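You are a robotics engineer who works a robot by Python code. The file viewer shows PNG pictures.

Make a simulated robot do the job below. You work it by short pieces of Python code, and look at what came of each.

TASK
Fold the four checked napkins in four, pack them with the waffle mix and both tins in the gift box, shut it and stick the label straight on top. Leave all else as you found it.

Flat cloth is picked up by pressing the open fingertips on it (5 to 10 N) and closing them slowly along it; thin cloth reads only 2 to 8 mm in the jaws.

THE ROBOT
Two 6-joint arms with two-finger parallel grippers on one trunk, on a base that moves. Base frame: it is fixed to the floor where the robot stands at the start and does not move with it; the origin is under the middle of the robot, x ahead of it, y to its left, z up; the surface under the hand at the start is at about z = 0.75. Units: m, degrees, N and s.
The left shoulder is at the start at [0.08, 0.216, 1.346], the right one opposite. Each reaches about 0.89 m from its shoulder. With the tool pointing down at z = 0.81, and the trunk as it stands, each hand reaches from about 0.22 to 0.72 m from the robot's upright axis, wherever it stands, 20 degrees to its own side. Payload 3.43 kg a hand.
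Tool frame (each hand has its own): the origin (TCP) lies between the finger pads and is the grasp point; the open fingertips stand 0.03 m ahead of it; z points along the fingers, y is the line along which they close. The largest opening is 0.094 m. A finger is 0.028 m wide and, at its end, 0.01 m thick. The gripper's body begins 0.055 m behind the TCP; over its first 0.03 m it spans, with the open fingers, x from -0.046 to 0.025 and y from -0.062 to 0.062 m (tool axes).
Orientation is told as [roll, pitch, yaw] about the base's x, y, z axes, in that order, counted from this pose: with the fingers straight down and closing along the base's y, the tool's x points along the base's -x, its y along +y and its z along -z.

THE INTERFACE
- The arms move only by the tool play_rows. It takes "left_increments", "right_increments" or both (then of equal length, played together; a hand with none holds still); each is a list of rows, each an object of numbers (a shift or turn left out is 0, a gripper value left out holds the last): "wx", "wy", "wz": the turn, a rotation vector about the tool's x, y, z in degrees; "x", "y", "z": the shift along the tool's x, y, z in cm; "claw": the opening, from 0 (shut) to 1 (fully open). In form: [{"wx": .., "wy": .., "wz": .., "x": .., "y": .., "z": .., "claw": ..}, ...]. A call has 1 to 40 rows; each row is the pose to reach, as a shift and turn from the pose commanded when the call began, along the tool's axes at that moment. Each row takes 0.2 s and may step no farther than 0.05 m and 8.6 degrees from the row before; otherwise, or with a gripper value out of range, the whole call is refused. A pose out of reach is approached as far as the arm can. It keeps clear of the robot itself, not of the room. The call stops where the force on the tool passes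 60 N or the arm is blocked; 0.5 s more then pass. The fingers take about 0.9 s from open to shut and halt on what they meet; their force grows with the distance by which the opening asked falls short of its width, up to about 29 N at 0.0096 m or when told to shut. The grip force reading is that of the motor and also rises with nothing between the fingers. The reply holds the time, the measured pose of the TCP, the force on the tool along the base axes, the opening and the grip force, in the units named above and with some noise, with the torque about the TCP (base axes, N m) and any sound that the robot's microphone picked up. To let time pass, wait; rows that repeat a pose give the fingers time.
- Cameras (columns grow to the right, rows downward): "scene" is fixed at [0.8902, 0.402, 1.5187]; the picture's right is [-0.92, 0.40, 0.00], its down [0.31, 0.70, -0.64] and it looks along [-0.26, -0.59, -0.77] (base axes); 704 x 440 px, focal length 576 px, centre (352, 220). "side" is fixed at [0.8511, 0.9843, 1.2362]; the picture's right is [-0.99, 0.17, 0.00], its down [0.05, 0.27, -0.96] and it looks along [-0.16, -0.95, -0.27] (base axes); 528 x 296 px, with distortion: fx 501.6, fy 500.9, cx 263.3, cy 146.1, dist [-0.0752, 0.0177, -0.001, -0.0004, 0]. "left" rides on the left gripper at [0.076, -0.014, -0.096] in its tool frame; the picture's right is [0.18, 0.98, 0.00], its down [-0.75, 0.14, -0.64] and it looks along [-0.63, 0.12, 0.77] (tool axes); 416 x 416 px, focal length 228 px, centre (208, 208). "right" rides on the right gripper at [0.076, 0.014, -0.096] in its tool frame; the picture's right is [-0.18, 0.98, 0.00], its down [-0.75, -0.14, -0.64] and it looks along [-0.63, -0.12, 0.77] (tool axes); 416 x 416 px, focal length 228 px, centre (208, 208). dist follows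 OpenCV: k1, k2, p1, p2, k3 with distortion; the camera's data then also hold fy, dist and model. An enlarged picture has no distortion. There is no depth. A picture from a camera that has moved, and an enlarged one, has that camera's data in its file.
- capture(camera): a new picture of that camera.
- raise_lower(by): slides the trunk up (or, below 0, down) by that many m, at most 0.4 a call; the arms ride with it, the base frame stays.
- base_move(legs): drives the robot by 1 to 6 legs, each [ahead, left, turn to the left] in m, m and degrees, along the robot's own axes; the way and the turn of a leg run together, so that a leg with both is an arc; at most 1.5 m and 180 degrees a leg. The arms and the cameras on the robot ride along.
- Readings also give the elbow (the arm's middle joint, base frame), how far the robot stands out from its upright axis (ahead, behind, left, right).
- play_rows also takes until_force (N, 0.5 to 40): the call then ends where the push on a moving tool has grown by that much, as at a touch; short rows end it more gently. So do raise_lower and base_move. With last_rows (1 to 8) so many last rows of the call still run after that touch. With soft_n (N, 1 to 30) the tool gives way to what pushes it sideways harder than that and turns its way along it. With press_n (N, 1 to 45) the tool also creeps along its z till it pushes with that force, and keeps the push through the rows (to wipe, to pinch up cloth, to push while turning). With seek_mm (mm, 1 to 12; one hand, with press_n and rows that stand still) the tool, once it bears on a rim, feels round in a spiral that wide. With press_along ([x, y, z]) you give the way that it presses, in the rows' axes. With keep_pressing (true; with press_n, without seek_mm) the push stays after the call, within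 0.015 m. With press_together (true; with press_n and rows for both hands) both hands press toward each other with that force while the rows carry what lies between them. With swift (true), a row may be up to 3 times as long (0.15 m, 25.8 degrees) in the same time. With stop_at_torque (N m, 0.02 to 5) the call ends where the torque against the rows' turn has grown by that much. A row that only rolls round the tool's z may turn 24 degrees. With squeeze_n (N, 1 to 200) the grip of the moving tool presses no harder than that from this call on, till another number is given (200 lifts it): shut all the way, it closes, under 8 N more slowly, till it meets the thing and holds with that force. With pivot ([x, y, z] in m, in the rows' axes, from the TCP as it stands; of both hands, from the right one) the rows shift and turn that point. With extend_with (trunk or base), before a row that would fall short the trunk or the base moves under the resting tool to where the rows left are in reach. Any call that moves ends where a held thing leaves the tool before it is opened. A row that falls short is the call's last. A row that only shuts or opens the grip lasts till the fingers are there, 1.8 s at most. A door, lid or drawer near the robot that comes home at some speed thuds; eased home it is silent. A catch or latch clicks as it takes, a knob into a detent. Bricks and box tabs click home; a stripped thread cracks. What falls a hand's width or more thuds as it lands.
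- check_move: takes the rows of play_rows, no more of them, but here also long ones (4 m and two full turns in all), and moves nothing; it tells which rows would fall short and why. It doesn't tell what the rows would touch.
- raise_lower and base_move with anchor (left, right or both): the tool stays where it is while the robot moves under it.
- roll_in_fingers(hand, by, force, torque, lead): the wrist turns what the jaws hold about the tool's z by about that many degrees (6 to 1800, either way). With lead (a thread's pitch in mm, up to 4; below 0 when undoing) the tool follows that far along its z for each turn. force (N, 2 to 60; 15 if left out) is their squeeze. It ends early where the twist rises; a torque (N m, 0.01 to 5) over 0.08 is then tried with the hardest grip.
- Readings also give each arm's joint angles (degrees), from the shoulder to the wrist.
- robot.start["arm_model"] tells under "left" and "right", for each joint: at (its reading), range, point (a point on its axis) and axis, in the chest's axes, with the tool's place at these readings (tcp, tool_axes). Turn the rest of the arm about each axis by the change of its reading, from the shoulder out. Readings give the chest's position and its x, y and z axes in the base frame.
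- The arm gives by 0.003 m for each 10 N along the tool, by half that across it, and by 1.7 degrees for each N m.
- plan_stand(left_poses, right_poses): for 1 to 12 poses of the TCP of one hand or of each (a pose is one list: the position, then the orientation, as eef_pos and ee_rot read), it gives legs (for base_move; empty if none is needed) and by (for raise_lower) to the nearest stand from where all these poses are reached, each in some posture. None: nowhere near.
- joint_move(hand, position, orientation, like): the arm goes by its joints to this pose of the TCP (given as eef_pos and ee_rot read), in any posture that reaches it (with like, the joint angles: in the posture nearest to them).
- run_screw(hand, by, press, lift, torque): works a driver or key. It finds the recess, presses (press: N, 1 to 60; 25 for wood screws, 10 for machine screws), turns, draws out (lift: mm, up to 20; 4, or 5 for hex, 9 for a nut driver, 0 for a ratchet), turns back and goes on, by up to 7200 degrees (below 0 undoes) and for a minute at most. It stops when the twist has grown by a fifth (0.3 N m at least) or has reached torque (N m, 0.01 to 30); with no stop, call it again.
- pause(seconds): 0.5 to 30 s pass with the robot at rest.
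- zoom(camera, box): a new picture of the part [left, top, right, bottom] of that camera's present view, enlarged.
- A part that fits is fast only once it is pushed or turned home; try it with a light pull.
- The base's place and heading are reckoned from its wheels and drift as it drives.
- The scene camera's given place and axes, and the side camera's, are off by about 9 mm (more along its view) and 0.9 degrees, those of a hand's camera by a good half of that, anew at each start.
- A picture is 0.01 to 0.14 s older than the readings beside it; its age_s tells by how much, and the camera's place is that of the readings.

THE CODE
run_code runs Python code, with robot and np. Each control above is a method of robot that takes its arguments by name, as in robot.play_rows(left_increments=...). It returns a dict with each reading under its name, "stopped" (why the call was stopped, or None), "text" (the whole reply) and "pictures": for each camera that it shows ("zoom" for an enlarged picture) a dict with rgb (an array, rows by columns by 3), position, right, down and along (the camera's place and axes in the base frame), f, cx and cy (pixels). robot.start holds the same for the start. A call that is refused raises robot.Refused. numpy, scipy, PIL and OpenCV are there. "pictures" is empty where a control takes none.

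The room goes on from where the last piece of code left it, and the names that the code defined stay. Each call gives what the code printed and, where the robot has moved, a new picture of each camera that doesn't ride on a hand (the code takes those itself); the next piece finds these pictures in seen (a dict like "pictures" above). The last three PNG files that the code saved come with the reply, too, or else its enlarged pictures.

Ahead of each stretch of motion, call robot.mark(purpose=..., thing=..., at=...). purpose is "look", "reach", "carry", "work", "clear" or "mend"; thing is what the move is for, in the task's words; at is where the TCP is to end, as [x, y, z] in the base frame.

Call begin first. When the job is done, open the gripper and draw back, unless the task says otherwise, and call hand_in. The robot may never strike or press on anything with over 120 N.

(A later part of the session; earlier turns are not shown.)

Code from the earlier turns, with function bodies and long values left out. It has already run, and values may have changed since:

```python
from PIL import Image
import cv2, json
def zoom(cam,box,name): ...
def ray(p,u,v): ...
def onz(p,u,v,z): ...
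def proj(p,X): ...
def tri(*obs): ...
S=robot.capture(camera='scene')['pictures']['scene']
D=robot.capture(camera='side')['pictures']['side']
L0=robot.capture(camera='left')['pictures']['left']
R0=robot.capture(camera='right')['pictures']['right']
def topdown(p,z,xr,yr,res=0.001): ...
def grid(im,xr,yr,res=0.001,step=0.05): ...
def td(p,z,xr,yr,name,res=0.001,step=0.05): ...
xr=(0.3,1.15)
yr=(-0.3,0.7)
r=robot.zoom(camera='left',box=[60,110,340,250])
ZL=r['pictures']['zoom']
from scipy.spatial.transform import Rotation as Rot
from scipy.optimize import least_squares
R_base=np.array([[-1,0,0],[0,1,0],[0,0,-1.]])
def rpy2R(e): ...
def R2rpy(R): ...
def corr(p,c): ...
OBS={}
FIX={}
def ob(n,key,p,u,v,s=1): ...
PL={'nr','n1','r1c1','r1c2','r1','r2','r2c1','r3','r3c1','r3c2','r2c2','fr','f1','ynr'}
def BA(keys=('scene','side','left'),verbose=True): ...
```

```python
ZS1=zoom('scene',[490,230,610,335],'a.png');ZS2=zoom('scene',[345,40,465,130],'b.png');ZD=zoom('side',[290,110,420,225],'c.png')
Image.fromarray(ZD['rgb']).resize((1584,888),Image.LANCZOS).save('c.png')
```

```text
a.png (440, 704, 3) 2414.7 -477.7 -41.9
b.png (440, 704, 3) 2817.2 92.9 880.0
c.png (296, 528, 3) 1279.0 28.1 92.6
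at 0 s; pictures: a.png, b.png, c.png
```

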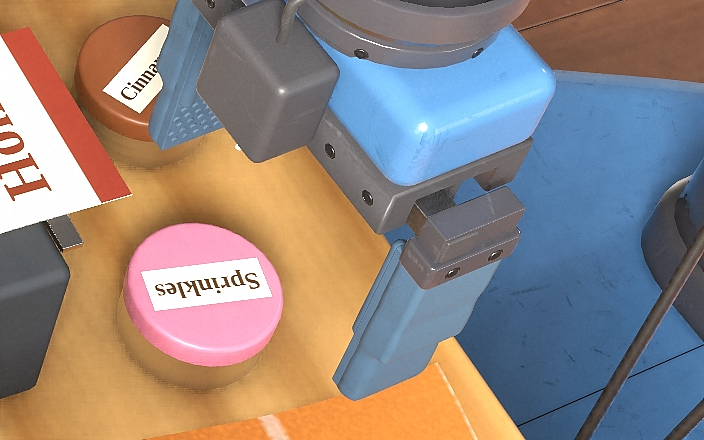

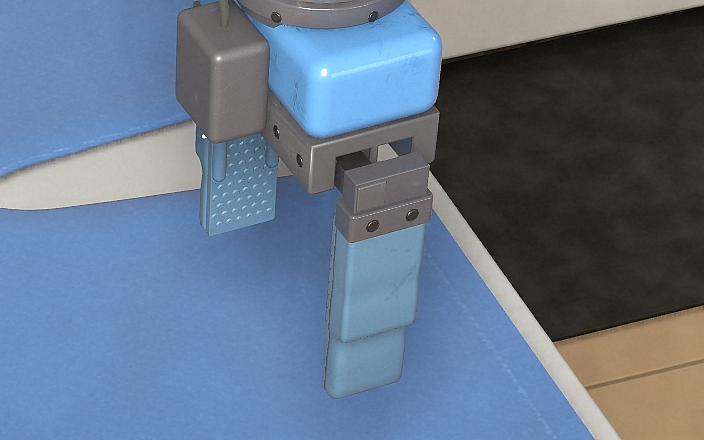

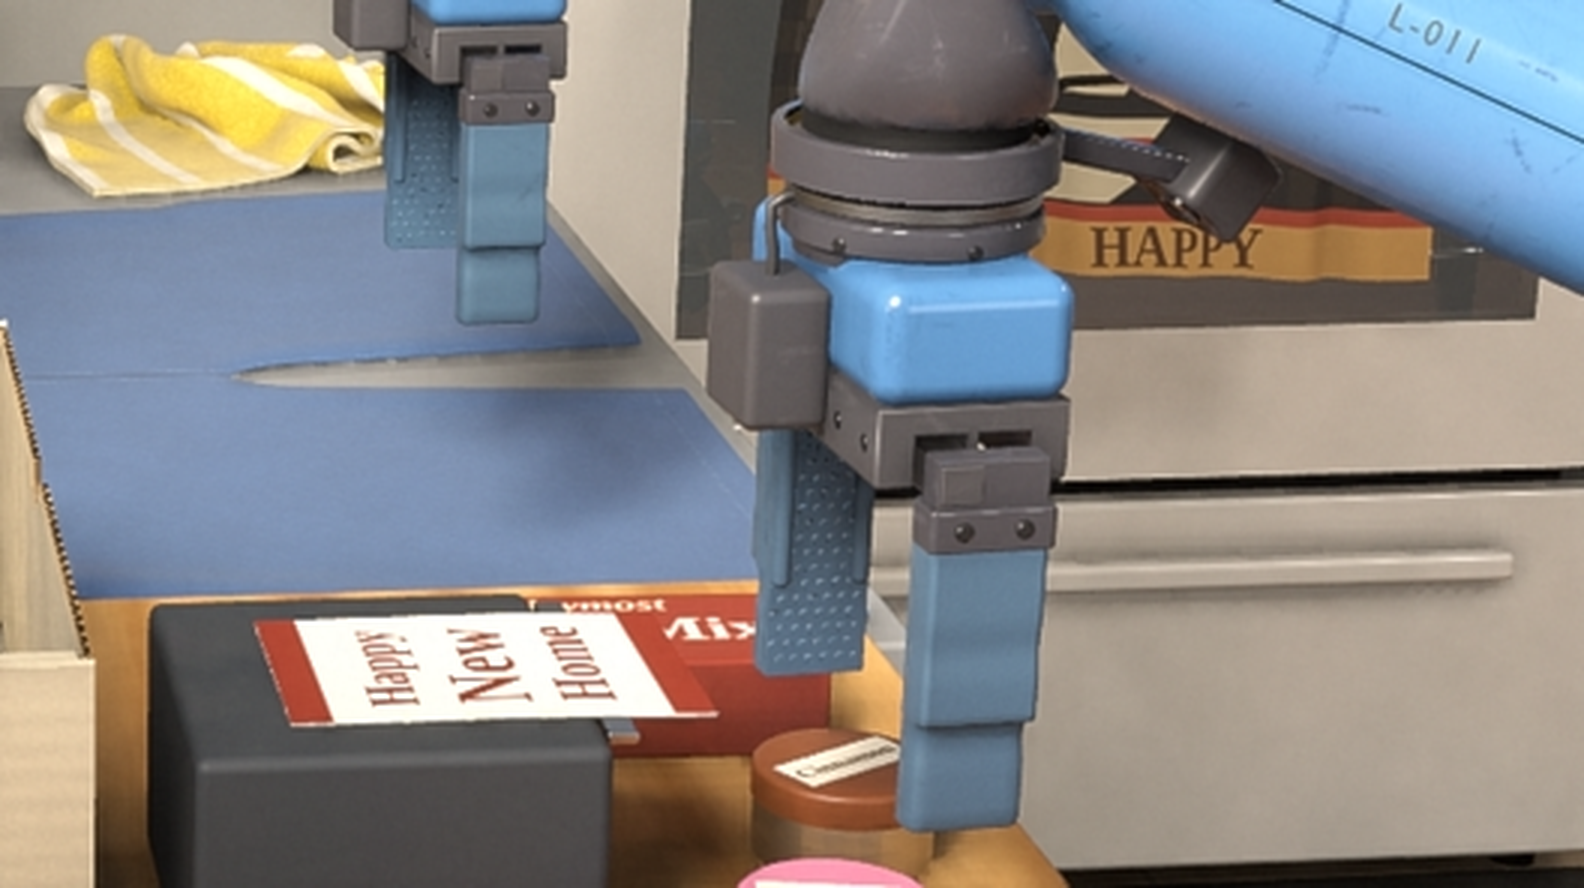

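```python
Lp=np.array(robot.start['left_eef_pos']);Rp=np.array(robot.start['right_eef_pos']);hw=0.0138
def fx(n,P,obs):
    FIX[n]=np.array(P);OBS[n]=[(k,p,u/s,v/s) for k,p,u,v,s in obs]
fx('La',Lp+[hw,-0.047,-0.03],[('scene',ZS1,161,151,1),('side',ZD,765,676,3),('left',ZL,311,664,3)])
fx('Lb',Lp+[-hw,-0.047,-0.03],[('side',ZD,863,669,3),('left',ZL,303,473,3)])
fx('Lc',Lp+[hw,0.047,-0.03],[('left',ZL,984,766,3)])
fx('Ld',Lp+[-hw,0.047,-0.03],[('left',ZL,1064,608,3)])
fx('Ra',Rp+[hw,-0.047,-0.03],[('scene',ZS2,209,235,1),('side',ZD,392,249,3),('right',R0,301,406,2)])
fx('Rb',Rp+[-hw,-0.047,-0.03],[('scene',ZS2,275,219,1),('right',R0,272,330,2)])
fx('Rc',Rp+[hw,0.047,-0.03],[('right',R0,581,354,2)])
fx('Rd',Rp+[-hw,0.047,-0.03],[('right',R0,586,275,2)])
fx('Le',Lp+[0,0.056,-0.029],[('scene',ZS1,388,387,1),('side',ZD,964,828,3)])
fx('Re',Rp+[0,0.056,-0.029],[('scene',ZS2,368,390,1),('side',ZD,500,323,3)])
CC,PP=BA(('scene','side','left','right'))
for n in FIX:
    for k,p,u,v in OBS[n]: print(n,k,(proj(corr(p,CC[k]),FIX[n])-[u,v]).round(1))
```

```text
zt 0.7809925255394009 0.0008160416401217211 rms 1.0735509987617555
scene [ 0.0019  0.0081 -0.007   0.3043 -0.1577 -0.0818]
side [ 0.0082 -0.0012  0.0132  0.1789 -0.3428 -0.022 ]
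left [-0.0023 -0.0067  0.0162  0.341  -0.2058 -0.1656]
right [-0.0049  0.0016  0.0037 -0.0124 -0.0317  0.1699]
nr [0.4247 0.1373 0.7808]
n1 [0.4376 0.1971 0.7806]
r1c1 [0.5024 0.1913 0.7811]
r1c2 [0.5097 0.2599 0.7812]
r1 [0.4902 0.1314 0.7812]
r2 [0.5601 0.117  0.7815]
r2c1 [0.5696 0.1779 0.7808]
r3 [0.631  0.1136 0.7811]
r3c1 [0.6375 0.1739 0.7808]
r3c2 [0.6515 0.241  0.7809]
fr [0.6927 0.1096 0.7811]
f1 [0.6988 0.1716 0.7807]
ynr [0.7224 0.1156 0.781 ]
lnr [ 0.5172 -0.0041  0.8538]
lnl [0.5239 0.0706 0.8524]
r2c2 [0.5816 0.2465 0.7812]
lfr [ 0.6307 -0.0126  0.8565]
lfl [0.6345 0.061  0.8549]
bnlt [0.6926 0.0813 0.8835]
bnrt [ 0.6707 -0.2204  0.8866]
bflb [0.877  0.0669 0.7814]
tfr [ 1.0364 -0.2659  0.784 ]
lidtr [ 0.8547 -0.2045  1.1404]
La scene [2.6 3.5]
La side [0.4 0.6]
La left [0.1 0.7]
Lb side [0.9 0.8]
Lb left [0.3 0.1]
Lc left [-0.9  0.2]
Ld left [ 0.3 -1.5]
Ra scene [0.6 1.3]
Ra side [-0.2  0.4]
Ra right [ 0.5 -2.9]
Rb scene [-0.  -0.4]
Rb right [-0.5  0.2]
Rc right [0.2 1.2]
Rd right [-0.3 -0.1]
Le scene [-1.3 -0.8]
Le side [-0.  -0.7]
Re scene [-2.4 -4.2]
Re side [ 0.1 -0.6]
at 0 s; pictures: none, as the robot has not moved
```

```python
AM=robot.start['arm_model']
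def FK(h,q,full=False):
    m=AM[h];R=np.eye(3);t=np.zeros(3);pts=[]
    for i in range(7):
        a=np.array(m['axis'][i]);p=np.array(m['point'][i]);pts.append(R@p+t)
        if np.linalg.norm(a)<0.5: continue
        Ri=Rot.from_rotvec(a/np.linalg.norm(a)*np.radians(q[i]-m['at'][i])).as_matrix()
        t=t+R@(p-Ri@p);R=R@Ri
    P=R@np.array(m['tcp'])+t;Q=R@np.array(m['tool_axes']).T
    return (P,Q,pts) if full else (P,Q)
idx=[0,1,3,4,5,6]
def IK(h,P,R,base=(0,0,0),cz=1.3455,q0=None):
    Rb=Rot.from_euler('z',base[2],degrees=True).as_matrix()
    Pc=Rb.T@(np.array(P)-[base[0],base[1],cz]);Rc=Rb.T@R
    m=AM[h];q=np.array(m['at'] if q0 is None else q0,float);rg=np.array(m['range'])[idx]
    def f(x):
        q[idx]=x;p,r=FK(h,q)
        return np.concatenate([(p-Pc)*1000,Rot.from_matrix(r@Rc.T).as_rotvec()*200])
    s=least_squares(f,np.clip(q[idx],rg[:,0]+.01,rg[:,1]-.01),bounds=(rg[:,0],rg[:,1]))
    q[idx]=s.x
    return q.round(1),round(float(np.linalg.norm(s.fun)),1)
for cz in (1.3455,1.39,1.43):
    print('cz',cz)
    for x,z in [(0.44,0.81),(0.5,0.87),(0.57,0.90),(0.63,0.88),(0.72,0.82),(0.76,0.81),(0.79,0.81)]:
        print(x,z,IK('left',[x,0.37,z],rpy2R([0,0,-94]),(0.1,0.28,-4),cz),IK('right',[x-0.016,0.14,z],rpy2R([0,0,86]),(0.1,0.28,-4),cz))
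print(tri((corr(S,CC['scene']),620,320),(corr(D,CC['side']),470,220)))
```

```text
cz 1.3455
0.44 0.81 (array([ -22. ,  -13. ,    0. ,  115.1,    0. , -102.2,  -68. ]), 0.0) (array([ -21.3,  -13.2,    0. ,  115.3,    0. , -102.1,  -68.7]), 0.0)
0.5 0.87 (array([ -17.4,   -2.4,    0. ,  115.9,    0. , -113.6,  -72.6]), 0.0) (array([ -18.2,   -2.1,    0. ,  115.6,    0. , -113.5,  -71.8]), 0.0)
0.57 0.9 (array([ -13.7,    8.3,    0. ,  108.3,   -0. , -115. ,  -76.3]), 6.7) (array([ -15.7,    8.9,    0. ,  107.5,    0. , -115. ,  -74.3]), 6.0)
0.63 0.88 (array([ -11.3,   16.9,    0. ,   93.4,   -0. , -110.3,  -78.6]), 0.0) (array([ -14.2,   17.7,    0. ,   92.2,    0. , -109.9,  -75.8]), 0.0)
0.72 0.82 (array([ -8.8,  31.4,   0. ,  59.7,  -0. , -91.1, -81.2]), 0.0) (array([-12.5,  32.9,   0. ,  57.2,   0. , -90.1, -77.5]), 0.0)
0.76 0.81 (array([ -7.9,  42. ,   0. ,  39. ,  -0. , -81. , -82.1]), 0.0) (array([-11.9,  44.6,   0. ,  34. ,   0. , -78.6, -78.1]), 0.0)
0.79 0.81 (array([ -7.3,  55.4,   0. ,  12.5,  -0. , -66.9, -82.6]), 5.6) (array([-11.5,  55.6,   0. ,  12.5,   0. , -66.1, -78.5]), 10.5)
cz 1.39
0.44 0.81 (array([-22. , -13.2,   0. , 107.3,   0. , -94.2, -68. ]), 0.0) (array([-21.3, -13.4,   0. , 107.5,   0. , -94.1, -68.7]), 0.0)
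0.5 0.87 (array([ -17.4,   -3.9,    0. ,  109.4,    0. , -105.5,  -72.6]), 0.0) (array([ -18.2,   -3.7,    0. ,  109.1,    0. , -105.4,  -71.8]), 0.0)
0.57 0.9 (array([ -13.7,    7.2,    0. ,  102.1,   -0. , -109.3,  -76.3]), 0.0) (array([ -15.7,    7.7,    0. ,  101.3,    0. , -109.1,  -74.3]), 0.0)
0.63 0.88 (array([ -11.3,   15.7,    0. ,   87. ,   -0. , -102.7,  -78.6]), 0.0) (array([ -14.2,   16.5,    0. ,   85.8,    0. , -102.3,  -75.8]), 0.0)
0.72 0.82 (array([ -8.8,  33.3,   0. ,  48.3,  -0. , -81.6, -81.2]), 0.0) (array([-12.5,  35.1,   0. ,  45.2,   0. , -80.3, -77.5]), 0.0)
0.76 0.81 (array([ -7.9,  51. ,   0. ,  12.5,  -0. , -62.8, -82.1]), 3.9) (array([-11.9,  51.2,   0. ,  12.5,   0. , -62.2, -78.1]), 8.4)
0.79 0.81 (array([ -7.3,  51.8,   0. ,  12.5,  -0. , -60.1, -82.6]), 22.8) (array([-11.5,  52. ,   0. ,  12.5,   0. , -59.4, -78.5]), 27.7)
cz 1.43
0.44 0.81 (array([-22. , -12.5,   0. ,  99.5,   0. , -87.1, -68. ]), 0.0) (array([-21.3, -12.7,   0. ,  99.7,   0. , -87. , -68.7]), 0.0)
0.5 0.87 (array([-17.4,  -4.5,   0. , 102.8,   0. , -98.3, -72.6]), 0.0) (array([-18.2,  -4.3,   0. , 102.5,   0. , -98.2, -71.8]), 0.0)
0.57 0.9 (array([ -13.7,    6.2,    0. ,   96.1,    0. , -102.2,  -76.3]), 0.0) (array([ -15.7,    6.8,    0. ,   95.3,    0. , -102.1,  -74.3]), 0.0)
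0.63 0.88 (array([-11.3,  15.4,   0. ,  80.2,  -0. , -95.6, -78.6]), 0.0) (array([-14.2,  16.3,   0. ,  79. ,   0. , -95.3, -75.8]), 0.0)
0.72 0.82 (array([ -8.8,  38.2,   0. ,  31.9,   0. , -70.1, -81.2]), 0.0) (array([-12.5,  41.4,   0. ,  25.7,   0. , -67.1, -77.5]), 0.0)
0.76 0.81 (array([ -7.9,  47.8,   0. ,  12.5,  -0. , -56.5, -82.1]), 21.5) (array([-11.9,  48. ,   0. ,  12.5,   0. , -55.9, -78.1]), 26.0)
0.79 0.81 (array([ -7.3,  48.6,   0. ,  12.5,  -0. , -54.1, -82.6]), 40.4) (array([-11.5,  48.8,   0. ,  12.5,   0. , -53.5, -78.5]), 45.2)
(array([0.3606, 0.1951, 0.842 ]), [0.0376, 0.0376])
at 0 s; pictures: none, as the robot has not moved
```

```python
from scipy.interpolate import PchipInterpolator
from scipy.spatial.transform import Slerp
ST=dict(robot.start);ZT=0.780
CLAW={'left':1.0,'right':1.0}
def upd(r):
    for k,v in r.items():
        if k not in('pictures',): ST[k]=v
    return r
def pose(h): return np.array(ST[h+'_eef_pos'],float),rpy2R(ST[h+'_ee_rot'])
def show(r=None):
    r=r or ST
    print('t',r.get('clock'),'stopped:',r.get('stopped'),'base',ST['robot x, y, heading'],'chest',ST['chest position'][2])
    for h in('left','right'):
        print(' ',h,ST[h+'_eef_pos'],ST[h+'_ee_rot'],'F',ST[h+'_force'],'open',ST[h+'_opening'],'gf',ST[h+'_gripper_force'])
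    for l in r.get('text','').split('\n'):
        if l and not any(l.startswith(s) for s in('clock','left_','right_','trunk travel','robot x','stands out','chest ')): print('  >',l)
def W(p,e=None,c=None):
    R=None if e is None else (np.array(e) if np.shape(e)==(3,3) else rpy2R(e))
    return (None if p is None else np.array(p,float),R,c)
def plan(L=None,R=None,v=0.04,w=7.5,ease=(True,True),n=None,start=None):
    hs={h:wp for h,wp in(('left',L),('right',R)) if wp}
    K=len(next(iter(hs.values())));full={}
    for h,wp in hs.items():
        assert len(wp)==K
        p,Q=(start[h] if start else pose(h));c=CLAW[h];seq=[(p,Q,c)]
        for a,b,cc in wp:
            p=p if a is None else a;Q=Q if b is None else b;c=c if cc is None else cc;seq.append((p,Q,c))
        full[h]=seq
    vs=np.broadcast_to(v,(K,));cost=[]
    for i in range(K):
        cost.append(max([0.3]+[max(np.linalg.norm(s[i+1][0]-s[i][0])/vs[i],np.degrees(Rot.from_matrix(s[i][1].T@s[i+1][1]).magnitude())/w,abs(s[i+1][2]-s[i][2])/0.25) for s in full.values()]))
    T=np.concatenate([[0],np.cumsum(cost)])
    N=n or int(np.ceil(T[-1]+0.7*sum(ease)))
    while True:
        sp=np.ones(N)
        if N>2:
            if ease[0]: sp[0]=0.45
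            if ease[1]: sp[-1]=0.35;sp[-2]=0.8
        ts=np.minimum(np.cumsum(sp)/sp.sum()*T[-1],T[-1]);out={};ok=True
        for h,s in full.items():
            Ps=np.array([a[0] for a in s])
            P=PchipInterpolator(T,Ps)(ts)
            Q=Slerp(T,Rot.from_matrix([a[1] for a in s]))(ts).as_matrix()
            C=np.interp(ts,T,[a[2] for a in s]);out[h]=(P,Q,C)
            PP_=np.vstack([s[0][0],P]);QQ=Rot.from_matrix(np.concatenate([[s[0][1]],Q]))
            if np.linalg.norm(np.diff(PP_,axis=0),axis=1).max()>0.049 or np.degrees((QQ[:-1].inv()*QQ[1:]).magnitude()).max()>8.5: ok=False
        if ok: return out
        N+=1
def rows(h,P,Q,C,start=None):
    p0,R0_=start or pose(h);out=[]
    for p,q,c in zip(P,Q,C):
        d=R0_.T@(p-p0)*100;w=np.degrees(Rot.from_matrix(R0_.T@q).as_rotvec())
        out.append(dict(x=float(d[0]),y=float(d[1]),z=float(d[2]),wx=float(w[0]),wy=float(w[1]),wz=float(w[2]),claw=float(np.clip(c,0,1))))
    return out
def chk(L=None,R=None,**k):
    pl=plan(L,R,**k);r=robot.check_move(**{h+'_increments':rows(h,*pl[h])[:40] for h in pl});print(len(next(iter(pl.values()))[0]),'rows:',r['text'])
def move(L=None,R=None,v=0.04,w=7.5,ease=(True,True),n=None,hold=0,quiet=False,**kw):
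    pl=plan(L,R,v,w,ease,n)
    if hold:
        pl={h:tuple(np.concatenate([a,np.repeat(a[-1:],hold,0)]) for a in t) for h,t in pl.items()}
    N=len(next(iter(pl.values()))[0])
    for i in range(0,N,40):
        r=upd(robot.play_rows(**{h+'_increments':rows(h,*[a[i:i+40] for a in pl[h]],start=None if i==0 else (pl[h][0][i-1],pl[h][1][i-1])) for h in pl},**kw))
        for h in pl: CLAW[h]=float(pl[h][2][min(i+39,N-1)])
        if r['stopped']: break
    if not quiet: show(r)
    return r
def cap(c):
    p=robot.capture(camera=c)['pictures'][c];return corr(p,CC[c])
def save(p,name,s=2):
    im=p['rgb'] if isinstance(p,dict) else p
    Image.fromarray(im).resize((int(im.shape[1]*s),int(im.shape[0]*s)),Image.LANCZOS).save(name)
def zm(cam,box,name=None,s=1):
    p=corr(robot.zoom(camera=cam,box=box)['pictures']['zoom'],CC[cam])
    if name: save(p,name,s)
    return p
Sc=corr(S,CC['scene']);Dc=corr(D,CC['side']);Lc=corr(L0,CC['left'])
xr=(0.35,1.1);yr=(-0.3,0.6)
td(Sc,0.781,xr,yr,'a.png');td(Lc,0.781,xr,yr,'b.png')
chk(L=[W([0.36,0.12,0.93],[0,-15,-90],0.6)],R=[W([0.36,-0.12,0.93],[0,-15,90],0.6)])
chk(L=[W([0.36,0.12,0.89],[0,0,-90],0.6)],R=[W([0.36,-0.12,0.89],[0,0,90],0.6)])
```

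```text
14 rows: left hand would fall short: row 8, 9, 10, 11, 12, 13, 14 (row 8: joint 5 at its end (1 is at the shoulder); short by 0.006 m and 4.0 degrees; the last pose is in reach with the trunk moved by 0.05 m; with extend_with the robot looks for a place from which the rows are in reach)
right hand would fall short: row 4, 5, 6, 7, 8, 9, 10, 11, 12, 13, 14 (row 4: joint 5 at its end (1 is at the shoulder); short by 0.02 m and 7.0 degrees; the last pose is in reach with the trunk moved by 0.05 m; with extend_with the robot looks for a place from which the rows are in reach)
14 rows: left hand would fall short: row 5, 6, 7, 8, 9, 10, 11, 12, 13, 14 (row 5: joint 5 at its end (1 is at the shoulder); short by 0.006 m and 4.0 degrees; the last pose is in reach with the trunk moved by 0.05 m; with extend_with the robot looks for a place from which the rows are in reach)
right hand would fall short: row 4, 5, 6, 7, 8, 9, 10, 11, 12, 13, 14 (row 4: joint 5 at its end (1 is at the shoulder); short by 0.01 m and 4.0 degrees; the last pose is in reach with the trunk moved by 0.05 m; with extend_with the robot looks for a place from which the rows are in reach)
at 0 s; pictures: scene, side, a.png, b.png
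```

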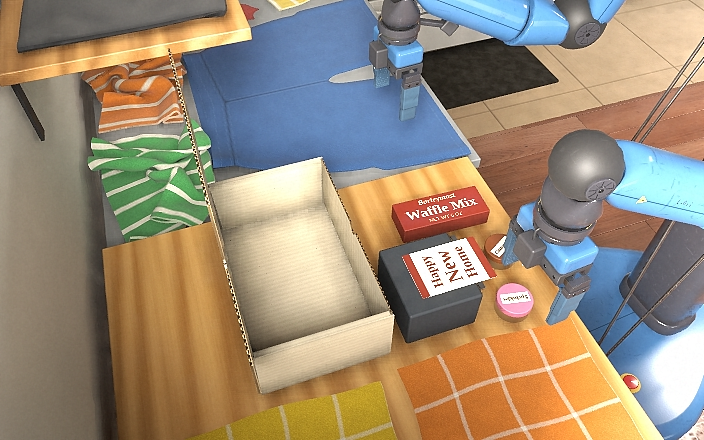

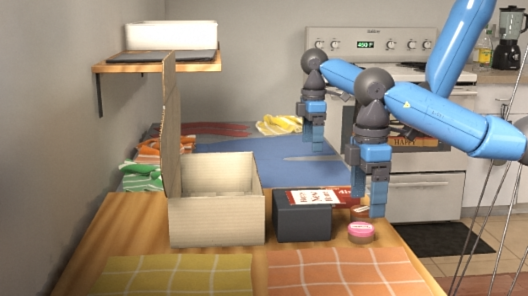

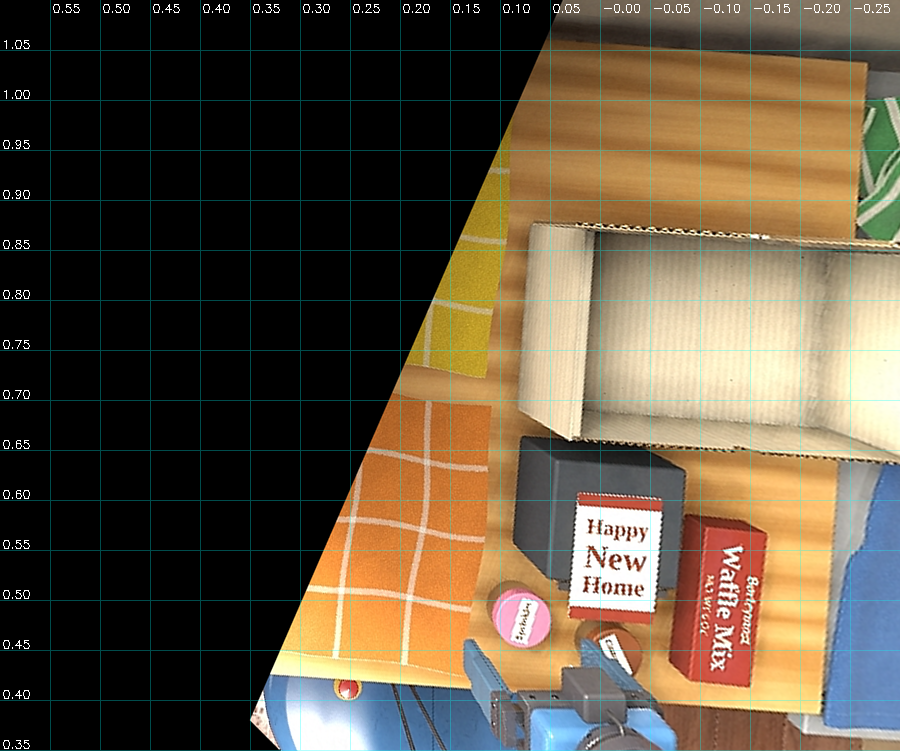

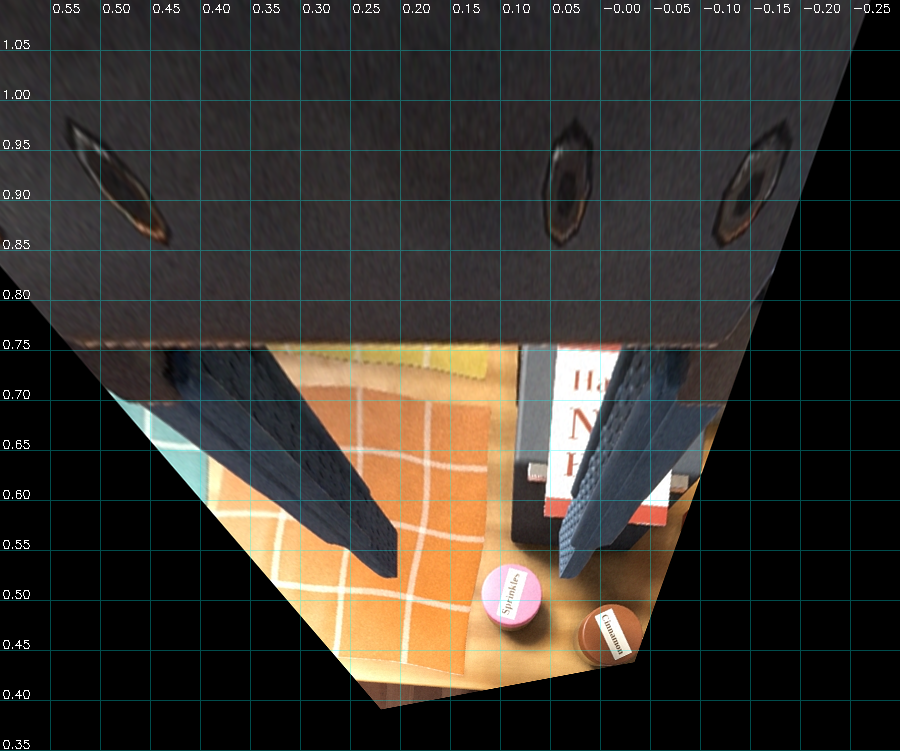

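```python
robot.mark(purpose='reach',thing='orange checked napkin',at=[0.47,0.38,0.81])
r=upd(robot.raise_lower(by=0.04));show(r)
r=upd(robot.base_move(legs=[[0.085,0.275,-4]]));show(r)
print(ST['stands out'])
L1=cap('left');R1=cap('right');save(L1,'a.png');save(R1,'b.png')
td(L1,0.781,(0.35,1.1),(-0.1,0.9),'c.png')
```

```text
t 1.1 stopped: None base [0.0023, -0.0002, 0.1] chest 1.3859
  left [0.4946, 0.1113, 0.9304] [0.0, 0.1, 0.0] F [-1.9, 0.3, -0.8] open 0.0941 gf 0.0
  right [0.4887, -0.3308, 0.9307] [0.0, 0.1, 0.0] F [-1.0, -0.5, 0.3] open 0.0941 gf 0.1
t 3.7 stopped: None base [0.0924, 0.2716, -4.0] chest 1.3859
  left [0.5947, 0.3516, 0.9307] [0.0, 0.1, -3.8] F [-2.3, -1.3, -0.5] open 0.0941 gf 0.0
  right [0.5589, -0.0886, 0.9313] [0.0, 0.1, -3.8] F [0.4, -0.3, -0.4] open 0.0941 gf 0.1
[0.54, 0.38, 0.38, 0.39]
at 4 s; pictures: scene, side, a.png, b.png, c.png
```

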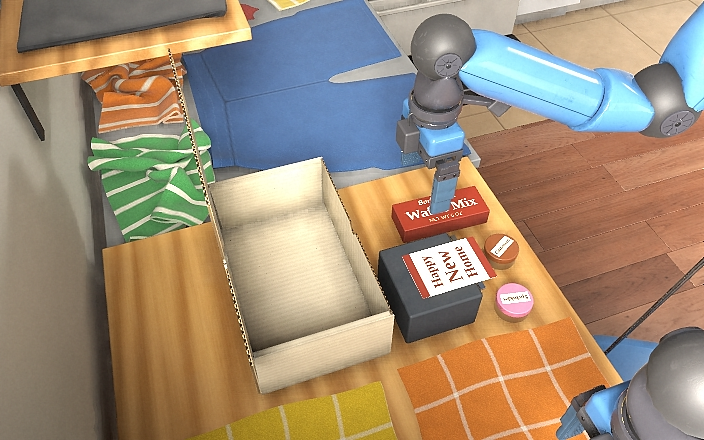

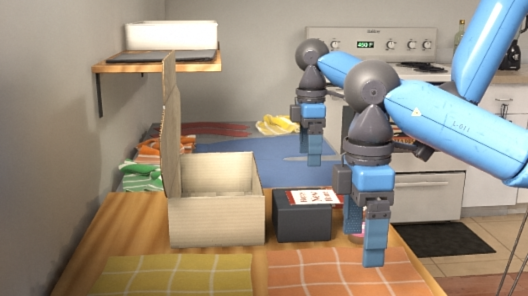

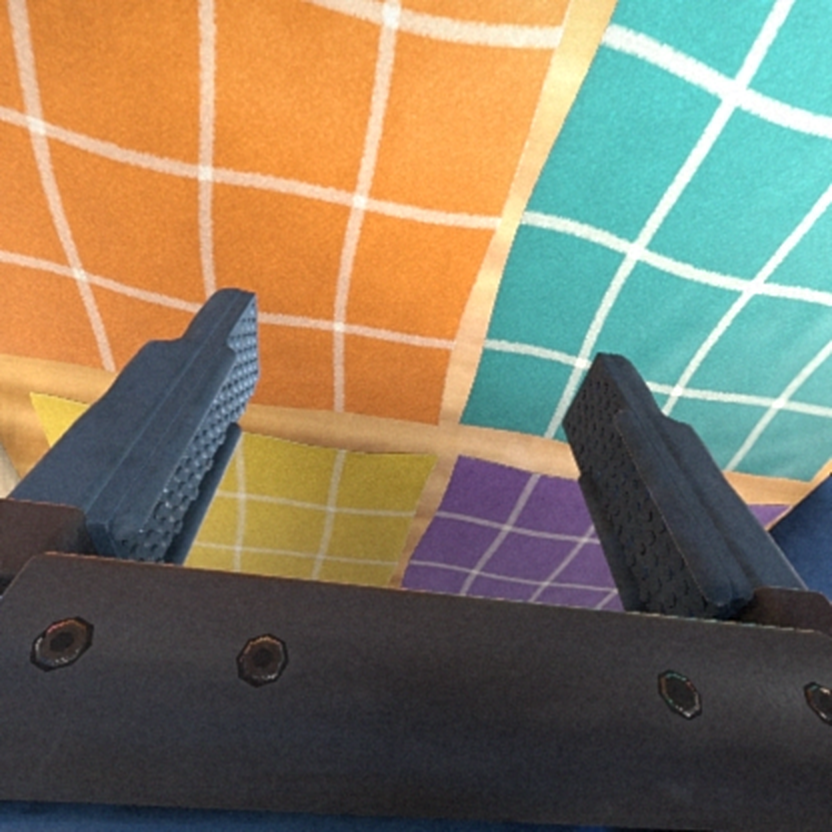

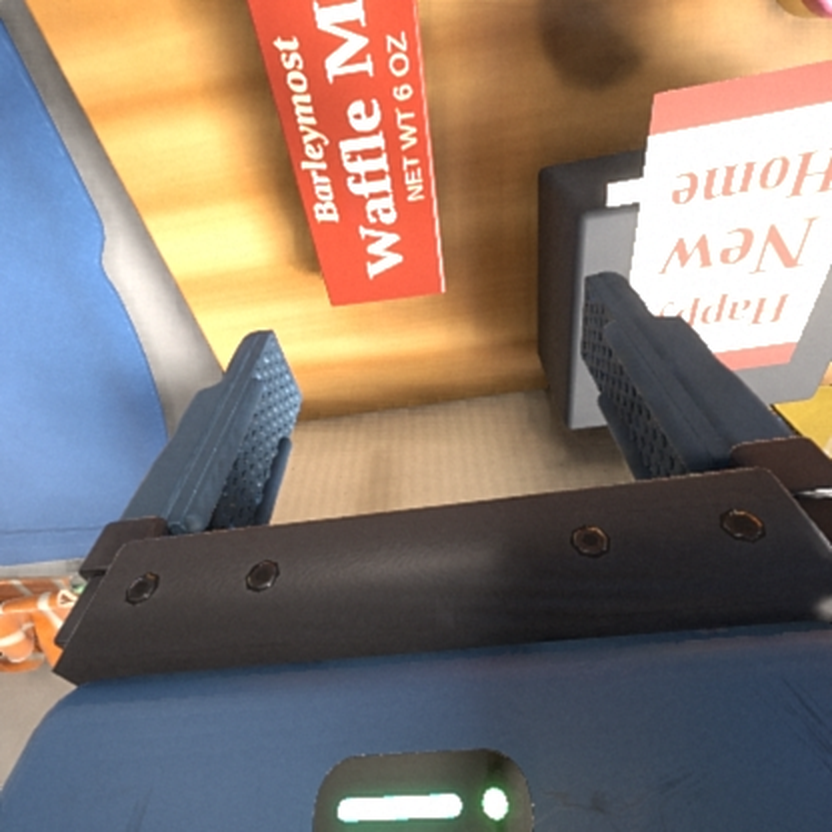

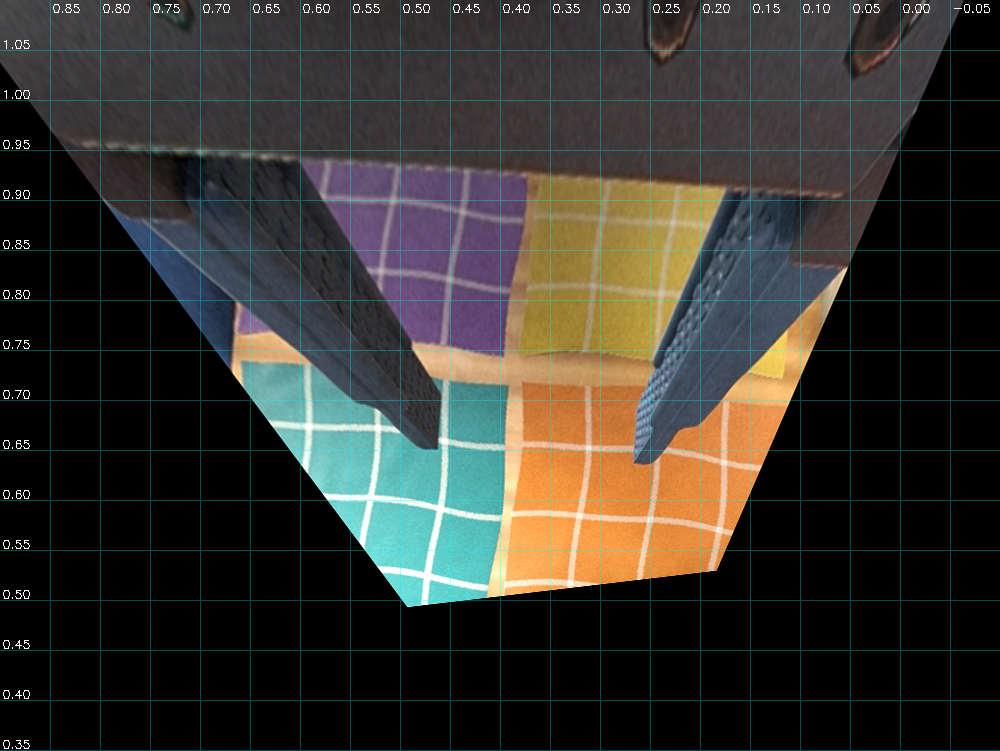

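```python
print(onz(R1,653/2,93/2,0.8538),PP['lnr'])
Lw=[W([0.53,0.365,0.910],[0,0,-50],0.8),W([0.488,0.376,0.872],[0,0,-95.5],0.55)]
Rw=[W([0.50,0.05,0.912],[0,0,45],0.8),W([0.464,0.157,0.872],[0,0,84.5],0.55)]
chk(Lw,Rw)
robot.mark(purpose='reach',thing='orange checked napkin',at=[0.488,0.376,0.81])
move(Lw,Rw)
L2=cap('left');R2=cap('right')
xr=(0.38,0.80);yr=(0.05,0.47)
a=td(L2,0.781,xr,yr,'a.png',0.0006);b=td(R2,0.781,xr,yr,'a.png',0.0006)
save(np.hstack([a,b]),'a.png',1);save(np.hstack([L2['rgb'],R2['rgb']]),'b.png',1.7)
```

```text
[ 0.5175 -0.0067  0.8538] [ 0.5172 -0.0041  0.8538]
14 rows: every row is in reach
t 7.0 stopped: None base [0.0923, 0.2713, -4.0] chest 1.3859
  left [0.4879, 0.375, 0.8725] [0.1, -0.2, -95.7] F [-0.6, -0.2, -0.6] open 0.053 gf 0.1
  right [0.4634, 0.1567, 0.8722] [-0.1, 0.2, 84.6] F [0.4, -0.6, -0.4] open 0.053 gf 0.1
  > left joints allow a turn about the tool's z of: [90.0, -240.0]
  > right joints allow a turn about the tool's z of: [230.0, -100.0]
at 7 s; pictures: scene, side, a.png, b.png
```

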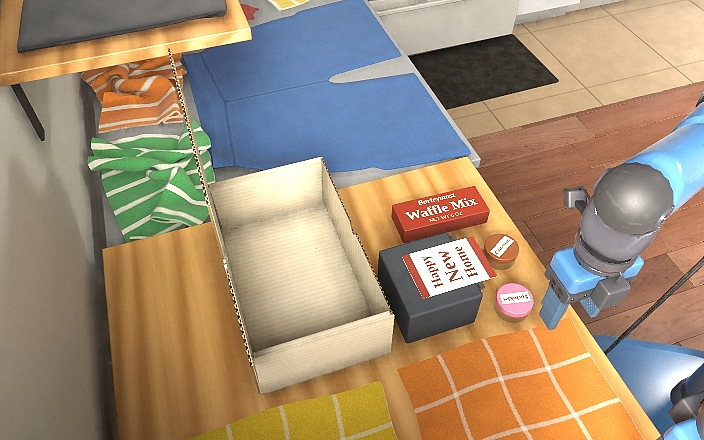

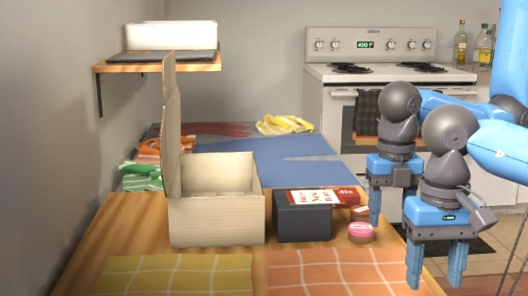

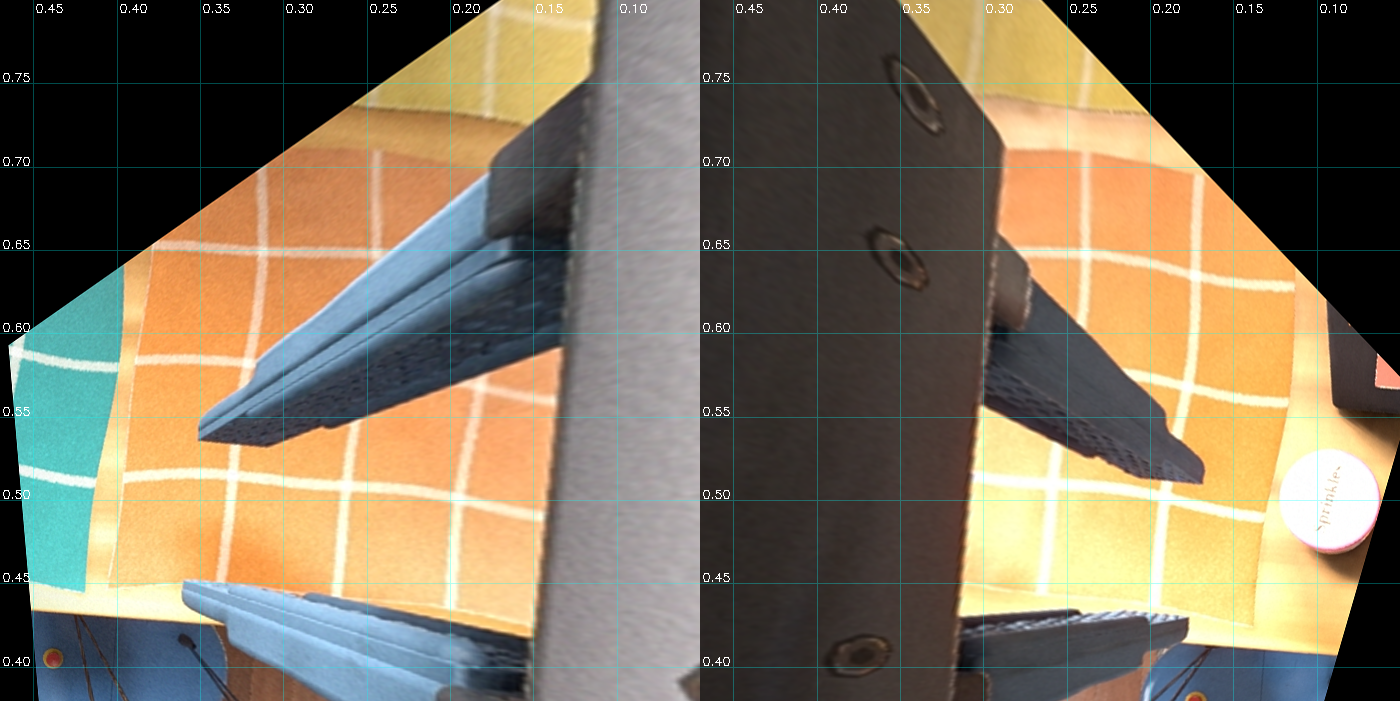

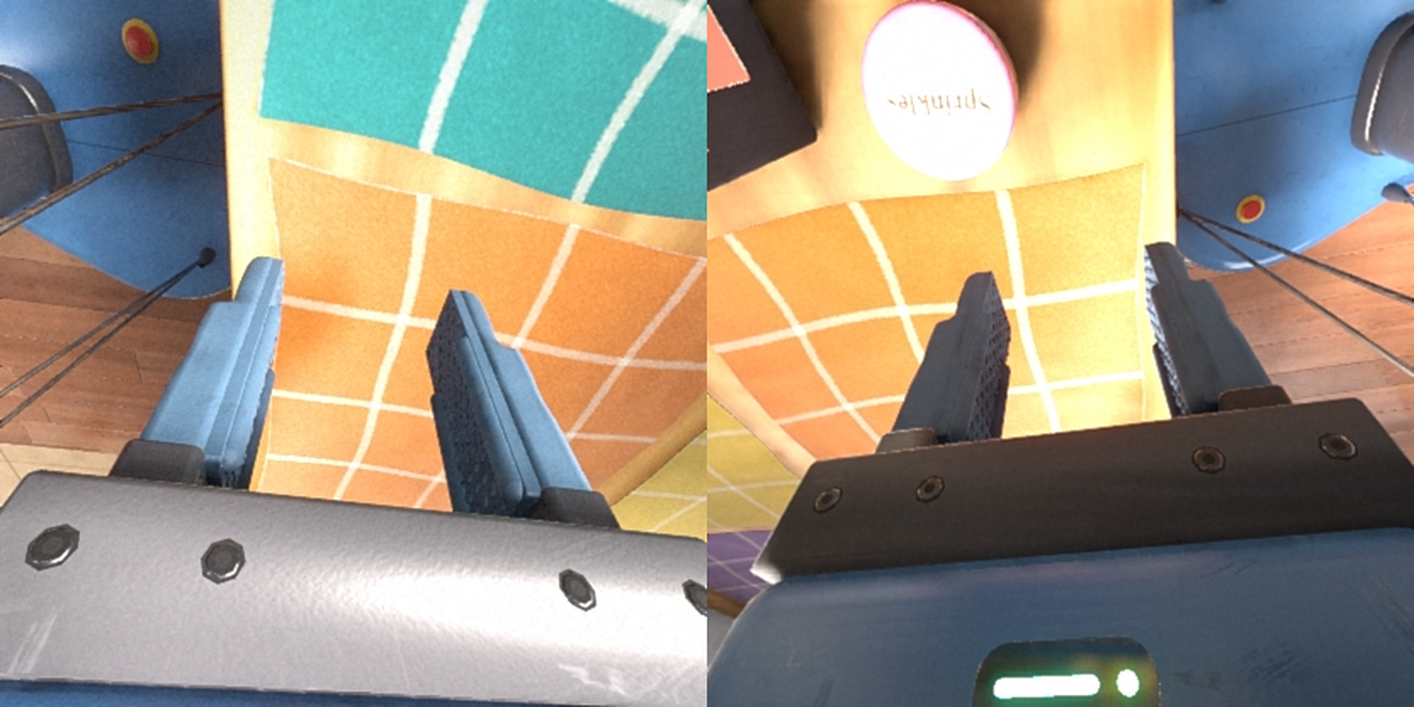

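```python
def pinch(hands,press=7,pre=4,n=8,post=2):
    kw={}
    for h in hands:
        c=CLAW[h];kw[h+'_increments']=[dict(claw=float(x)) for x in [c]*pre+list(np.linspace(c,0,n+1)[1:])+[0]*post]
    r=upd(robot.play_rows(press_n=press,**kw))
    for h in hands: CLAW[h]=0.0
    show(r);return r
def both(name='b.png',s=1.7):
    global Lk,Rk
    Lk=cap('left');Rk=cap('right');save(np.hstack([Lk['rgb'],Rk['rgb']]),name,s)
move([W([0.4845,0.379,0.8135],[0,0,-95.5])],[W([0.4645,0.158,0.8135],[0,0,84.5])],v=0.025)
robot.mark(purpose='work',thing='orange checked napkin',at=[0.4845,0.379,0.81])
pinch(['left','right'])
both()
```

```text
t 8.4 stopped: None base [0.0923, 0.2713, -4.0] chest 1.3859
  left [0.4841, 0.3795, 0.8131] [0.1, 0.3, -95.6] F [-0.9, 0.2, -0.7] open 0.053 gf 0.1
  right [0.465, 0.1575, 0.8128] [-0.1, -0.3, 84.6] F [0.9, 0.2, 0.5] open 0.053 gf 0.1
  > left joints allow a turn about the tool's z of: [90.0, -240.0]
  > right joints allow a turn about the tool's z of: [230.0, -100.0]
t 23.6 stopped: None base [0.0923, 0.2713, -4.0] chest 1.3859
  left [0.4834, 0.379, 0.8112] [0.2, 0.2, -95.5] F [-1.4, -0.3, 6.8] open 0.0086 gf 25.6
  right [0.4646, 0.1583, 0.8112] [-0.1, -0.1, 84.5] F [1.2, -0.1, 7.1] open 0.0072 gf 24.9
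  > left joints allow a turn about the tool's z of: [90.0, -240.0]
  > right joints allow a turn about the tool's z of: [230.0, -100.0]
at 24 s; pictures: scene, side, b.png
```

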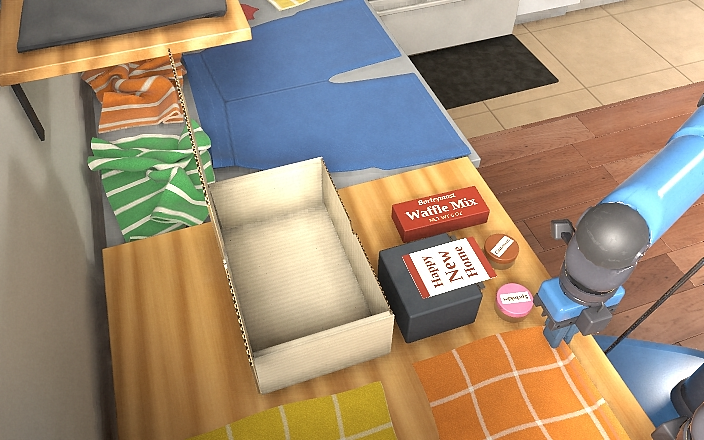

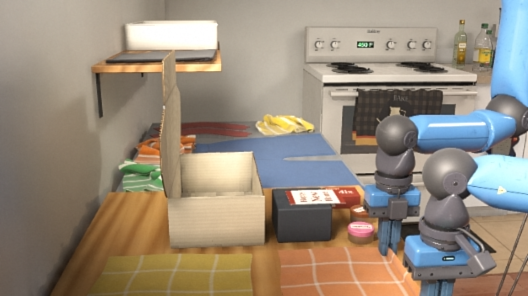

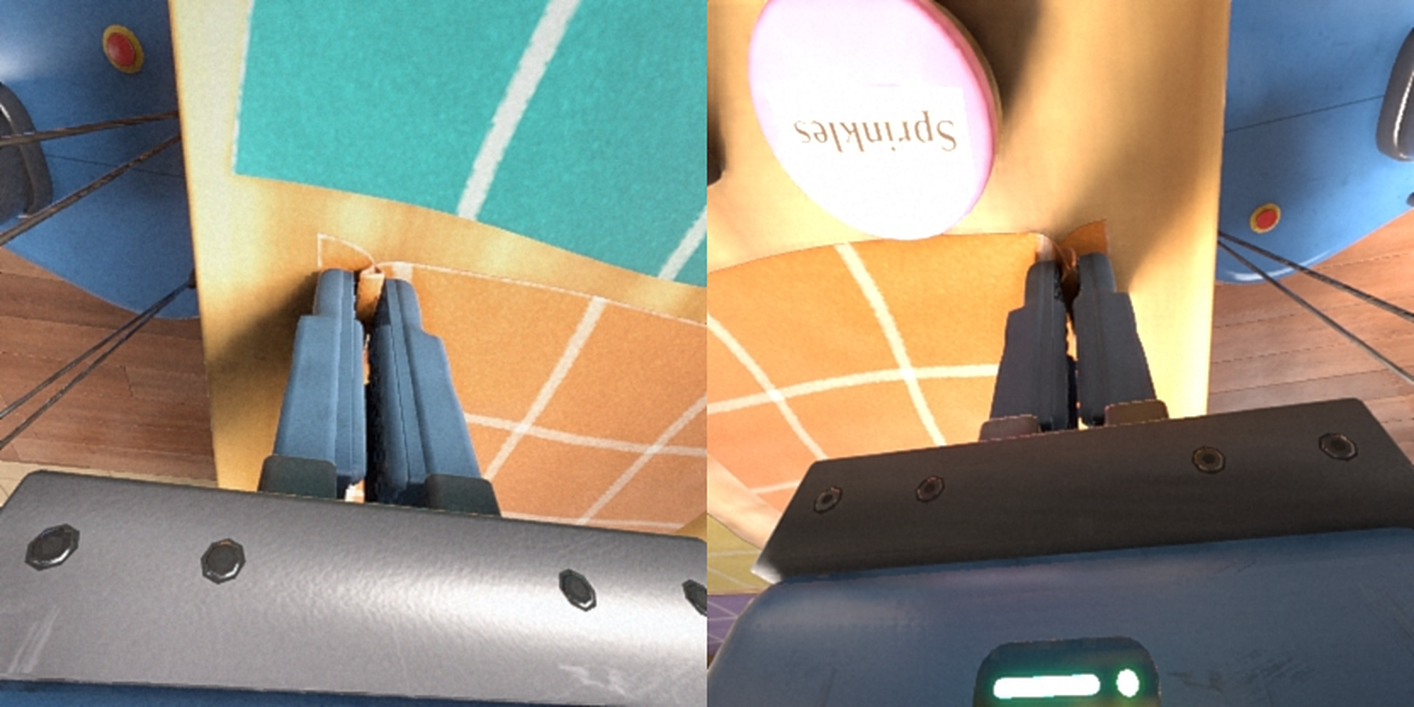

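```python
zs=zm('scene',[400,280,640,440],'a.png',1.5)
xr=(0.38,0.80);yr=(0.05,0.47)
Sk=cap('scene')
a=td(Lk,0.781,xr,yr,'c.png',0.0006);b=td(Sk,0.781,xr,yr,'c.png',0.0006)
save(np.hstack([a,b]),'c.png',1)
zl=zm('left',[140,100,290,250]);zr=zm('right',[140,100,290,250]);save(np.hstack([zl['rgb'],zr['rgb']]),'b.png',1.7)
```

```text
at 24 s; pictures: a.png, c.png, b.png
```

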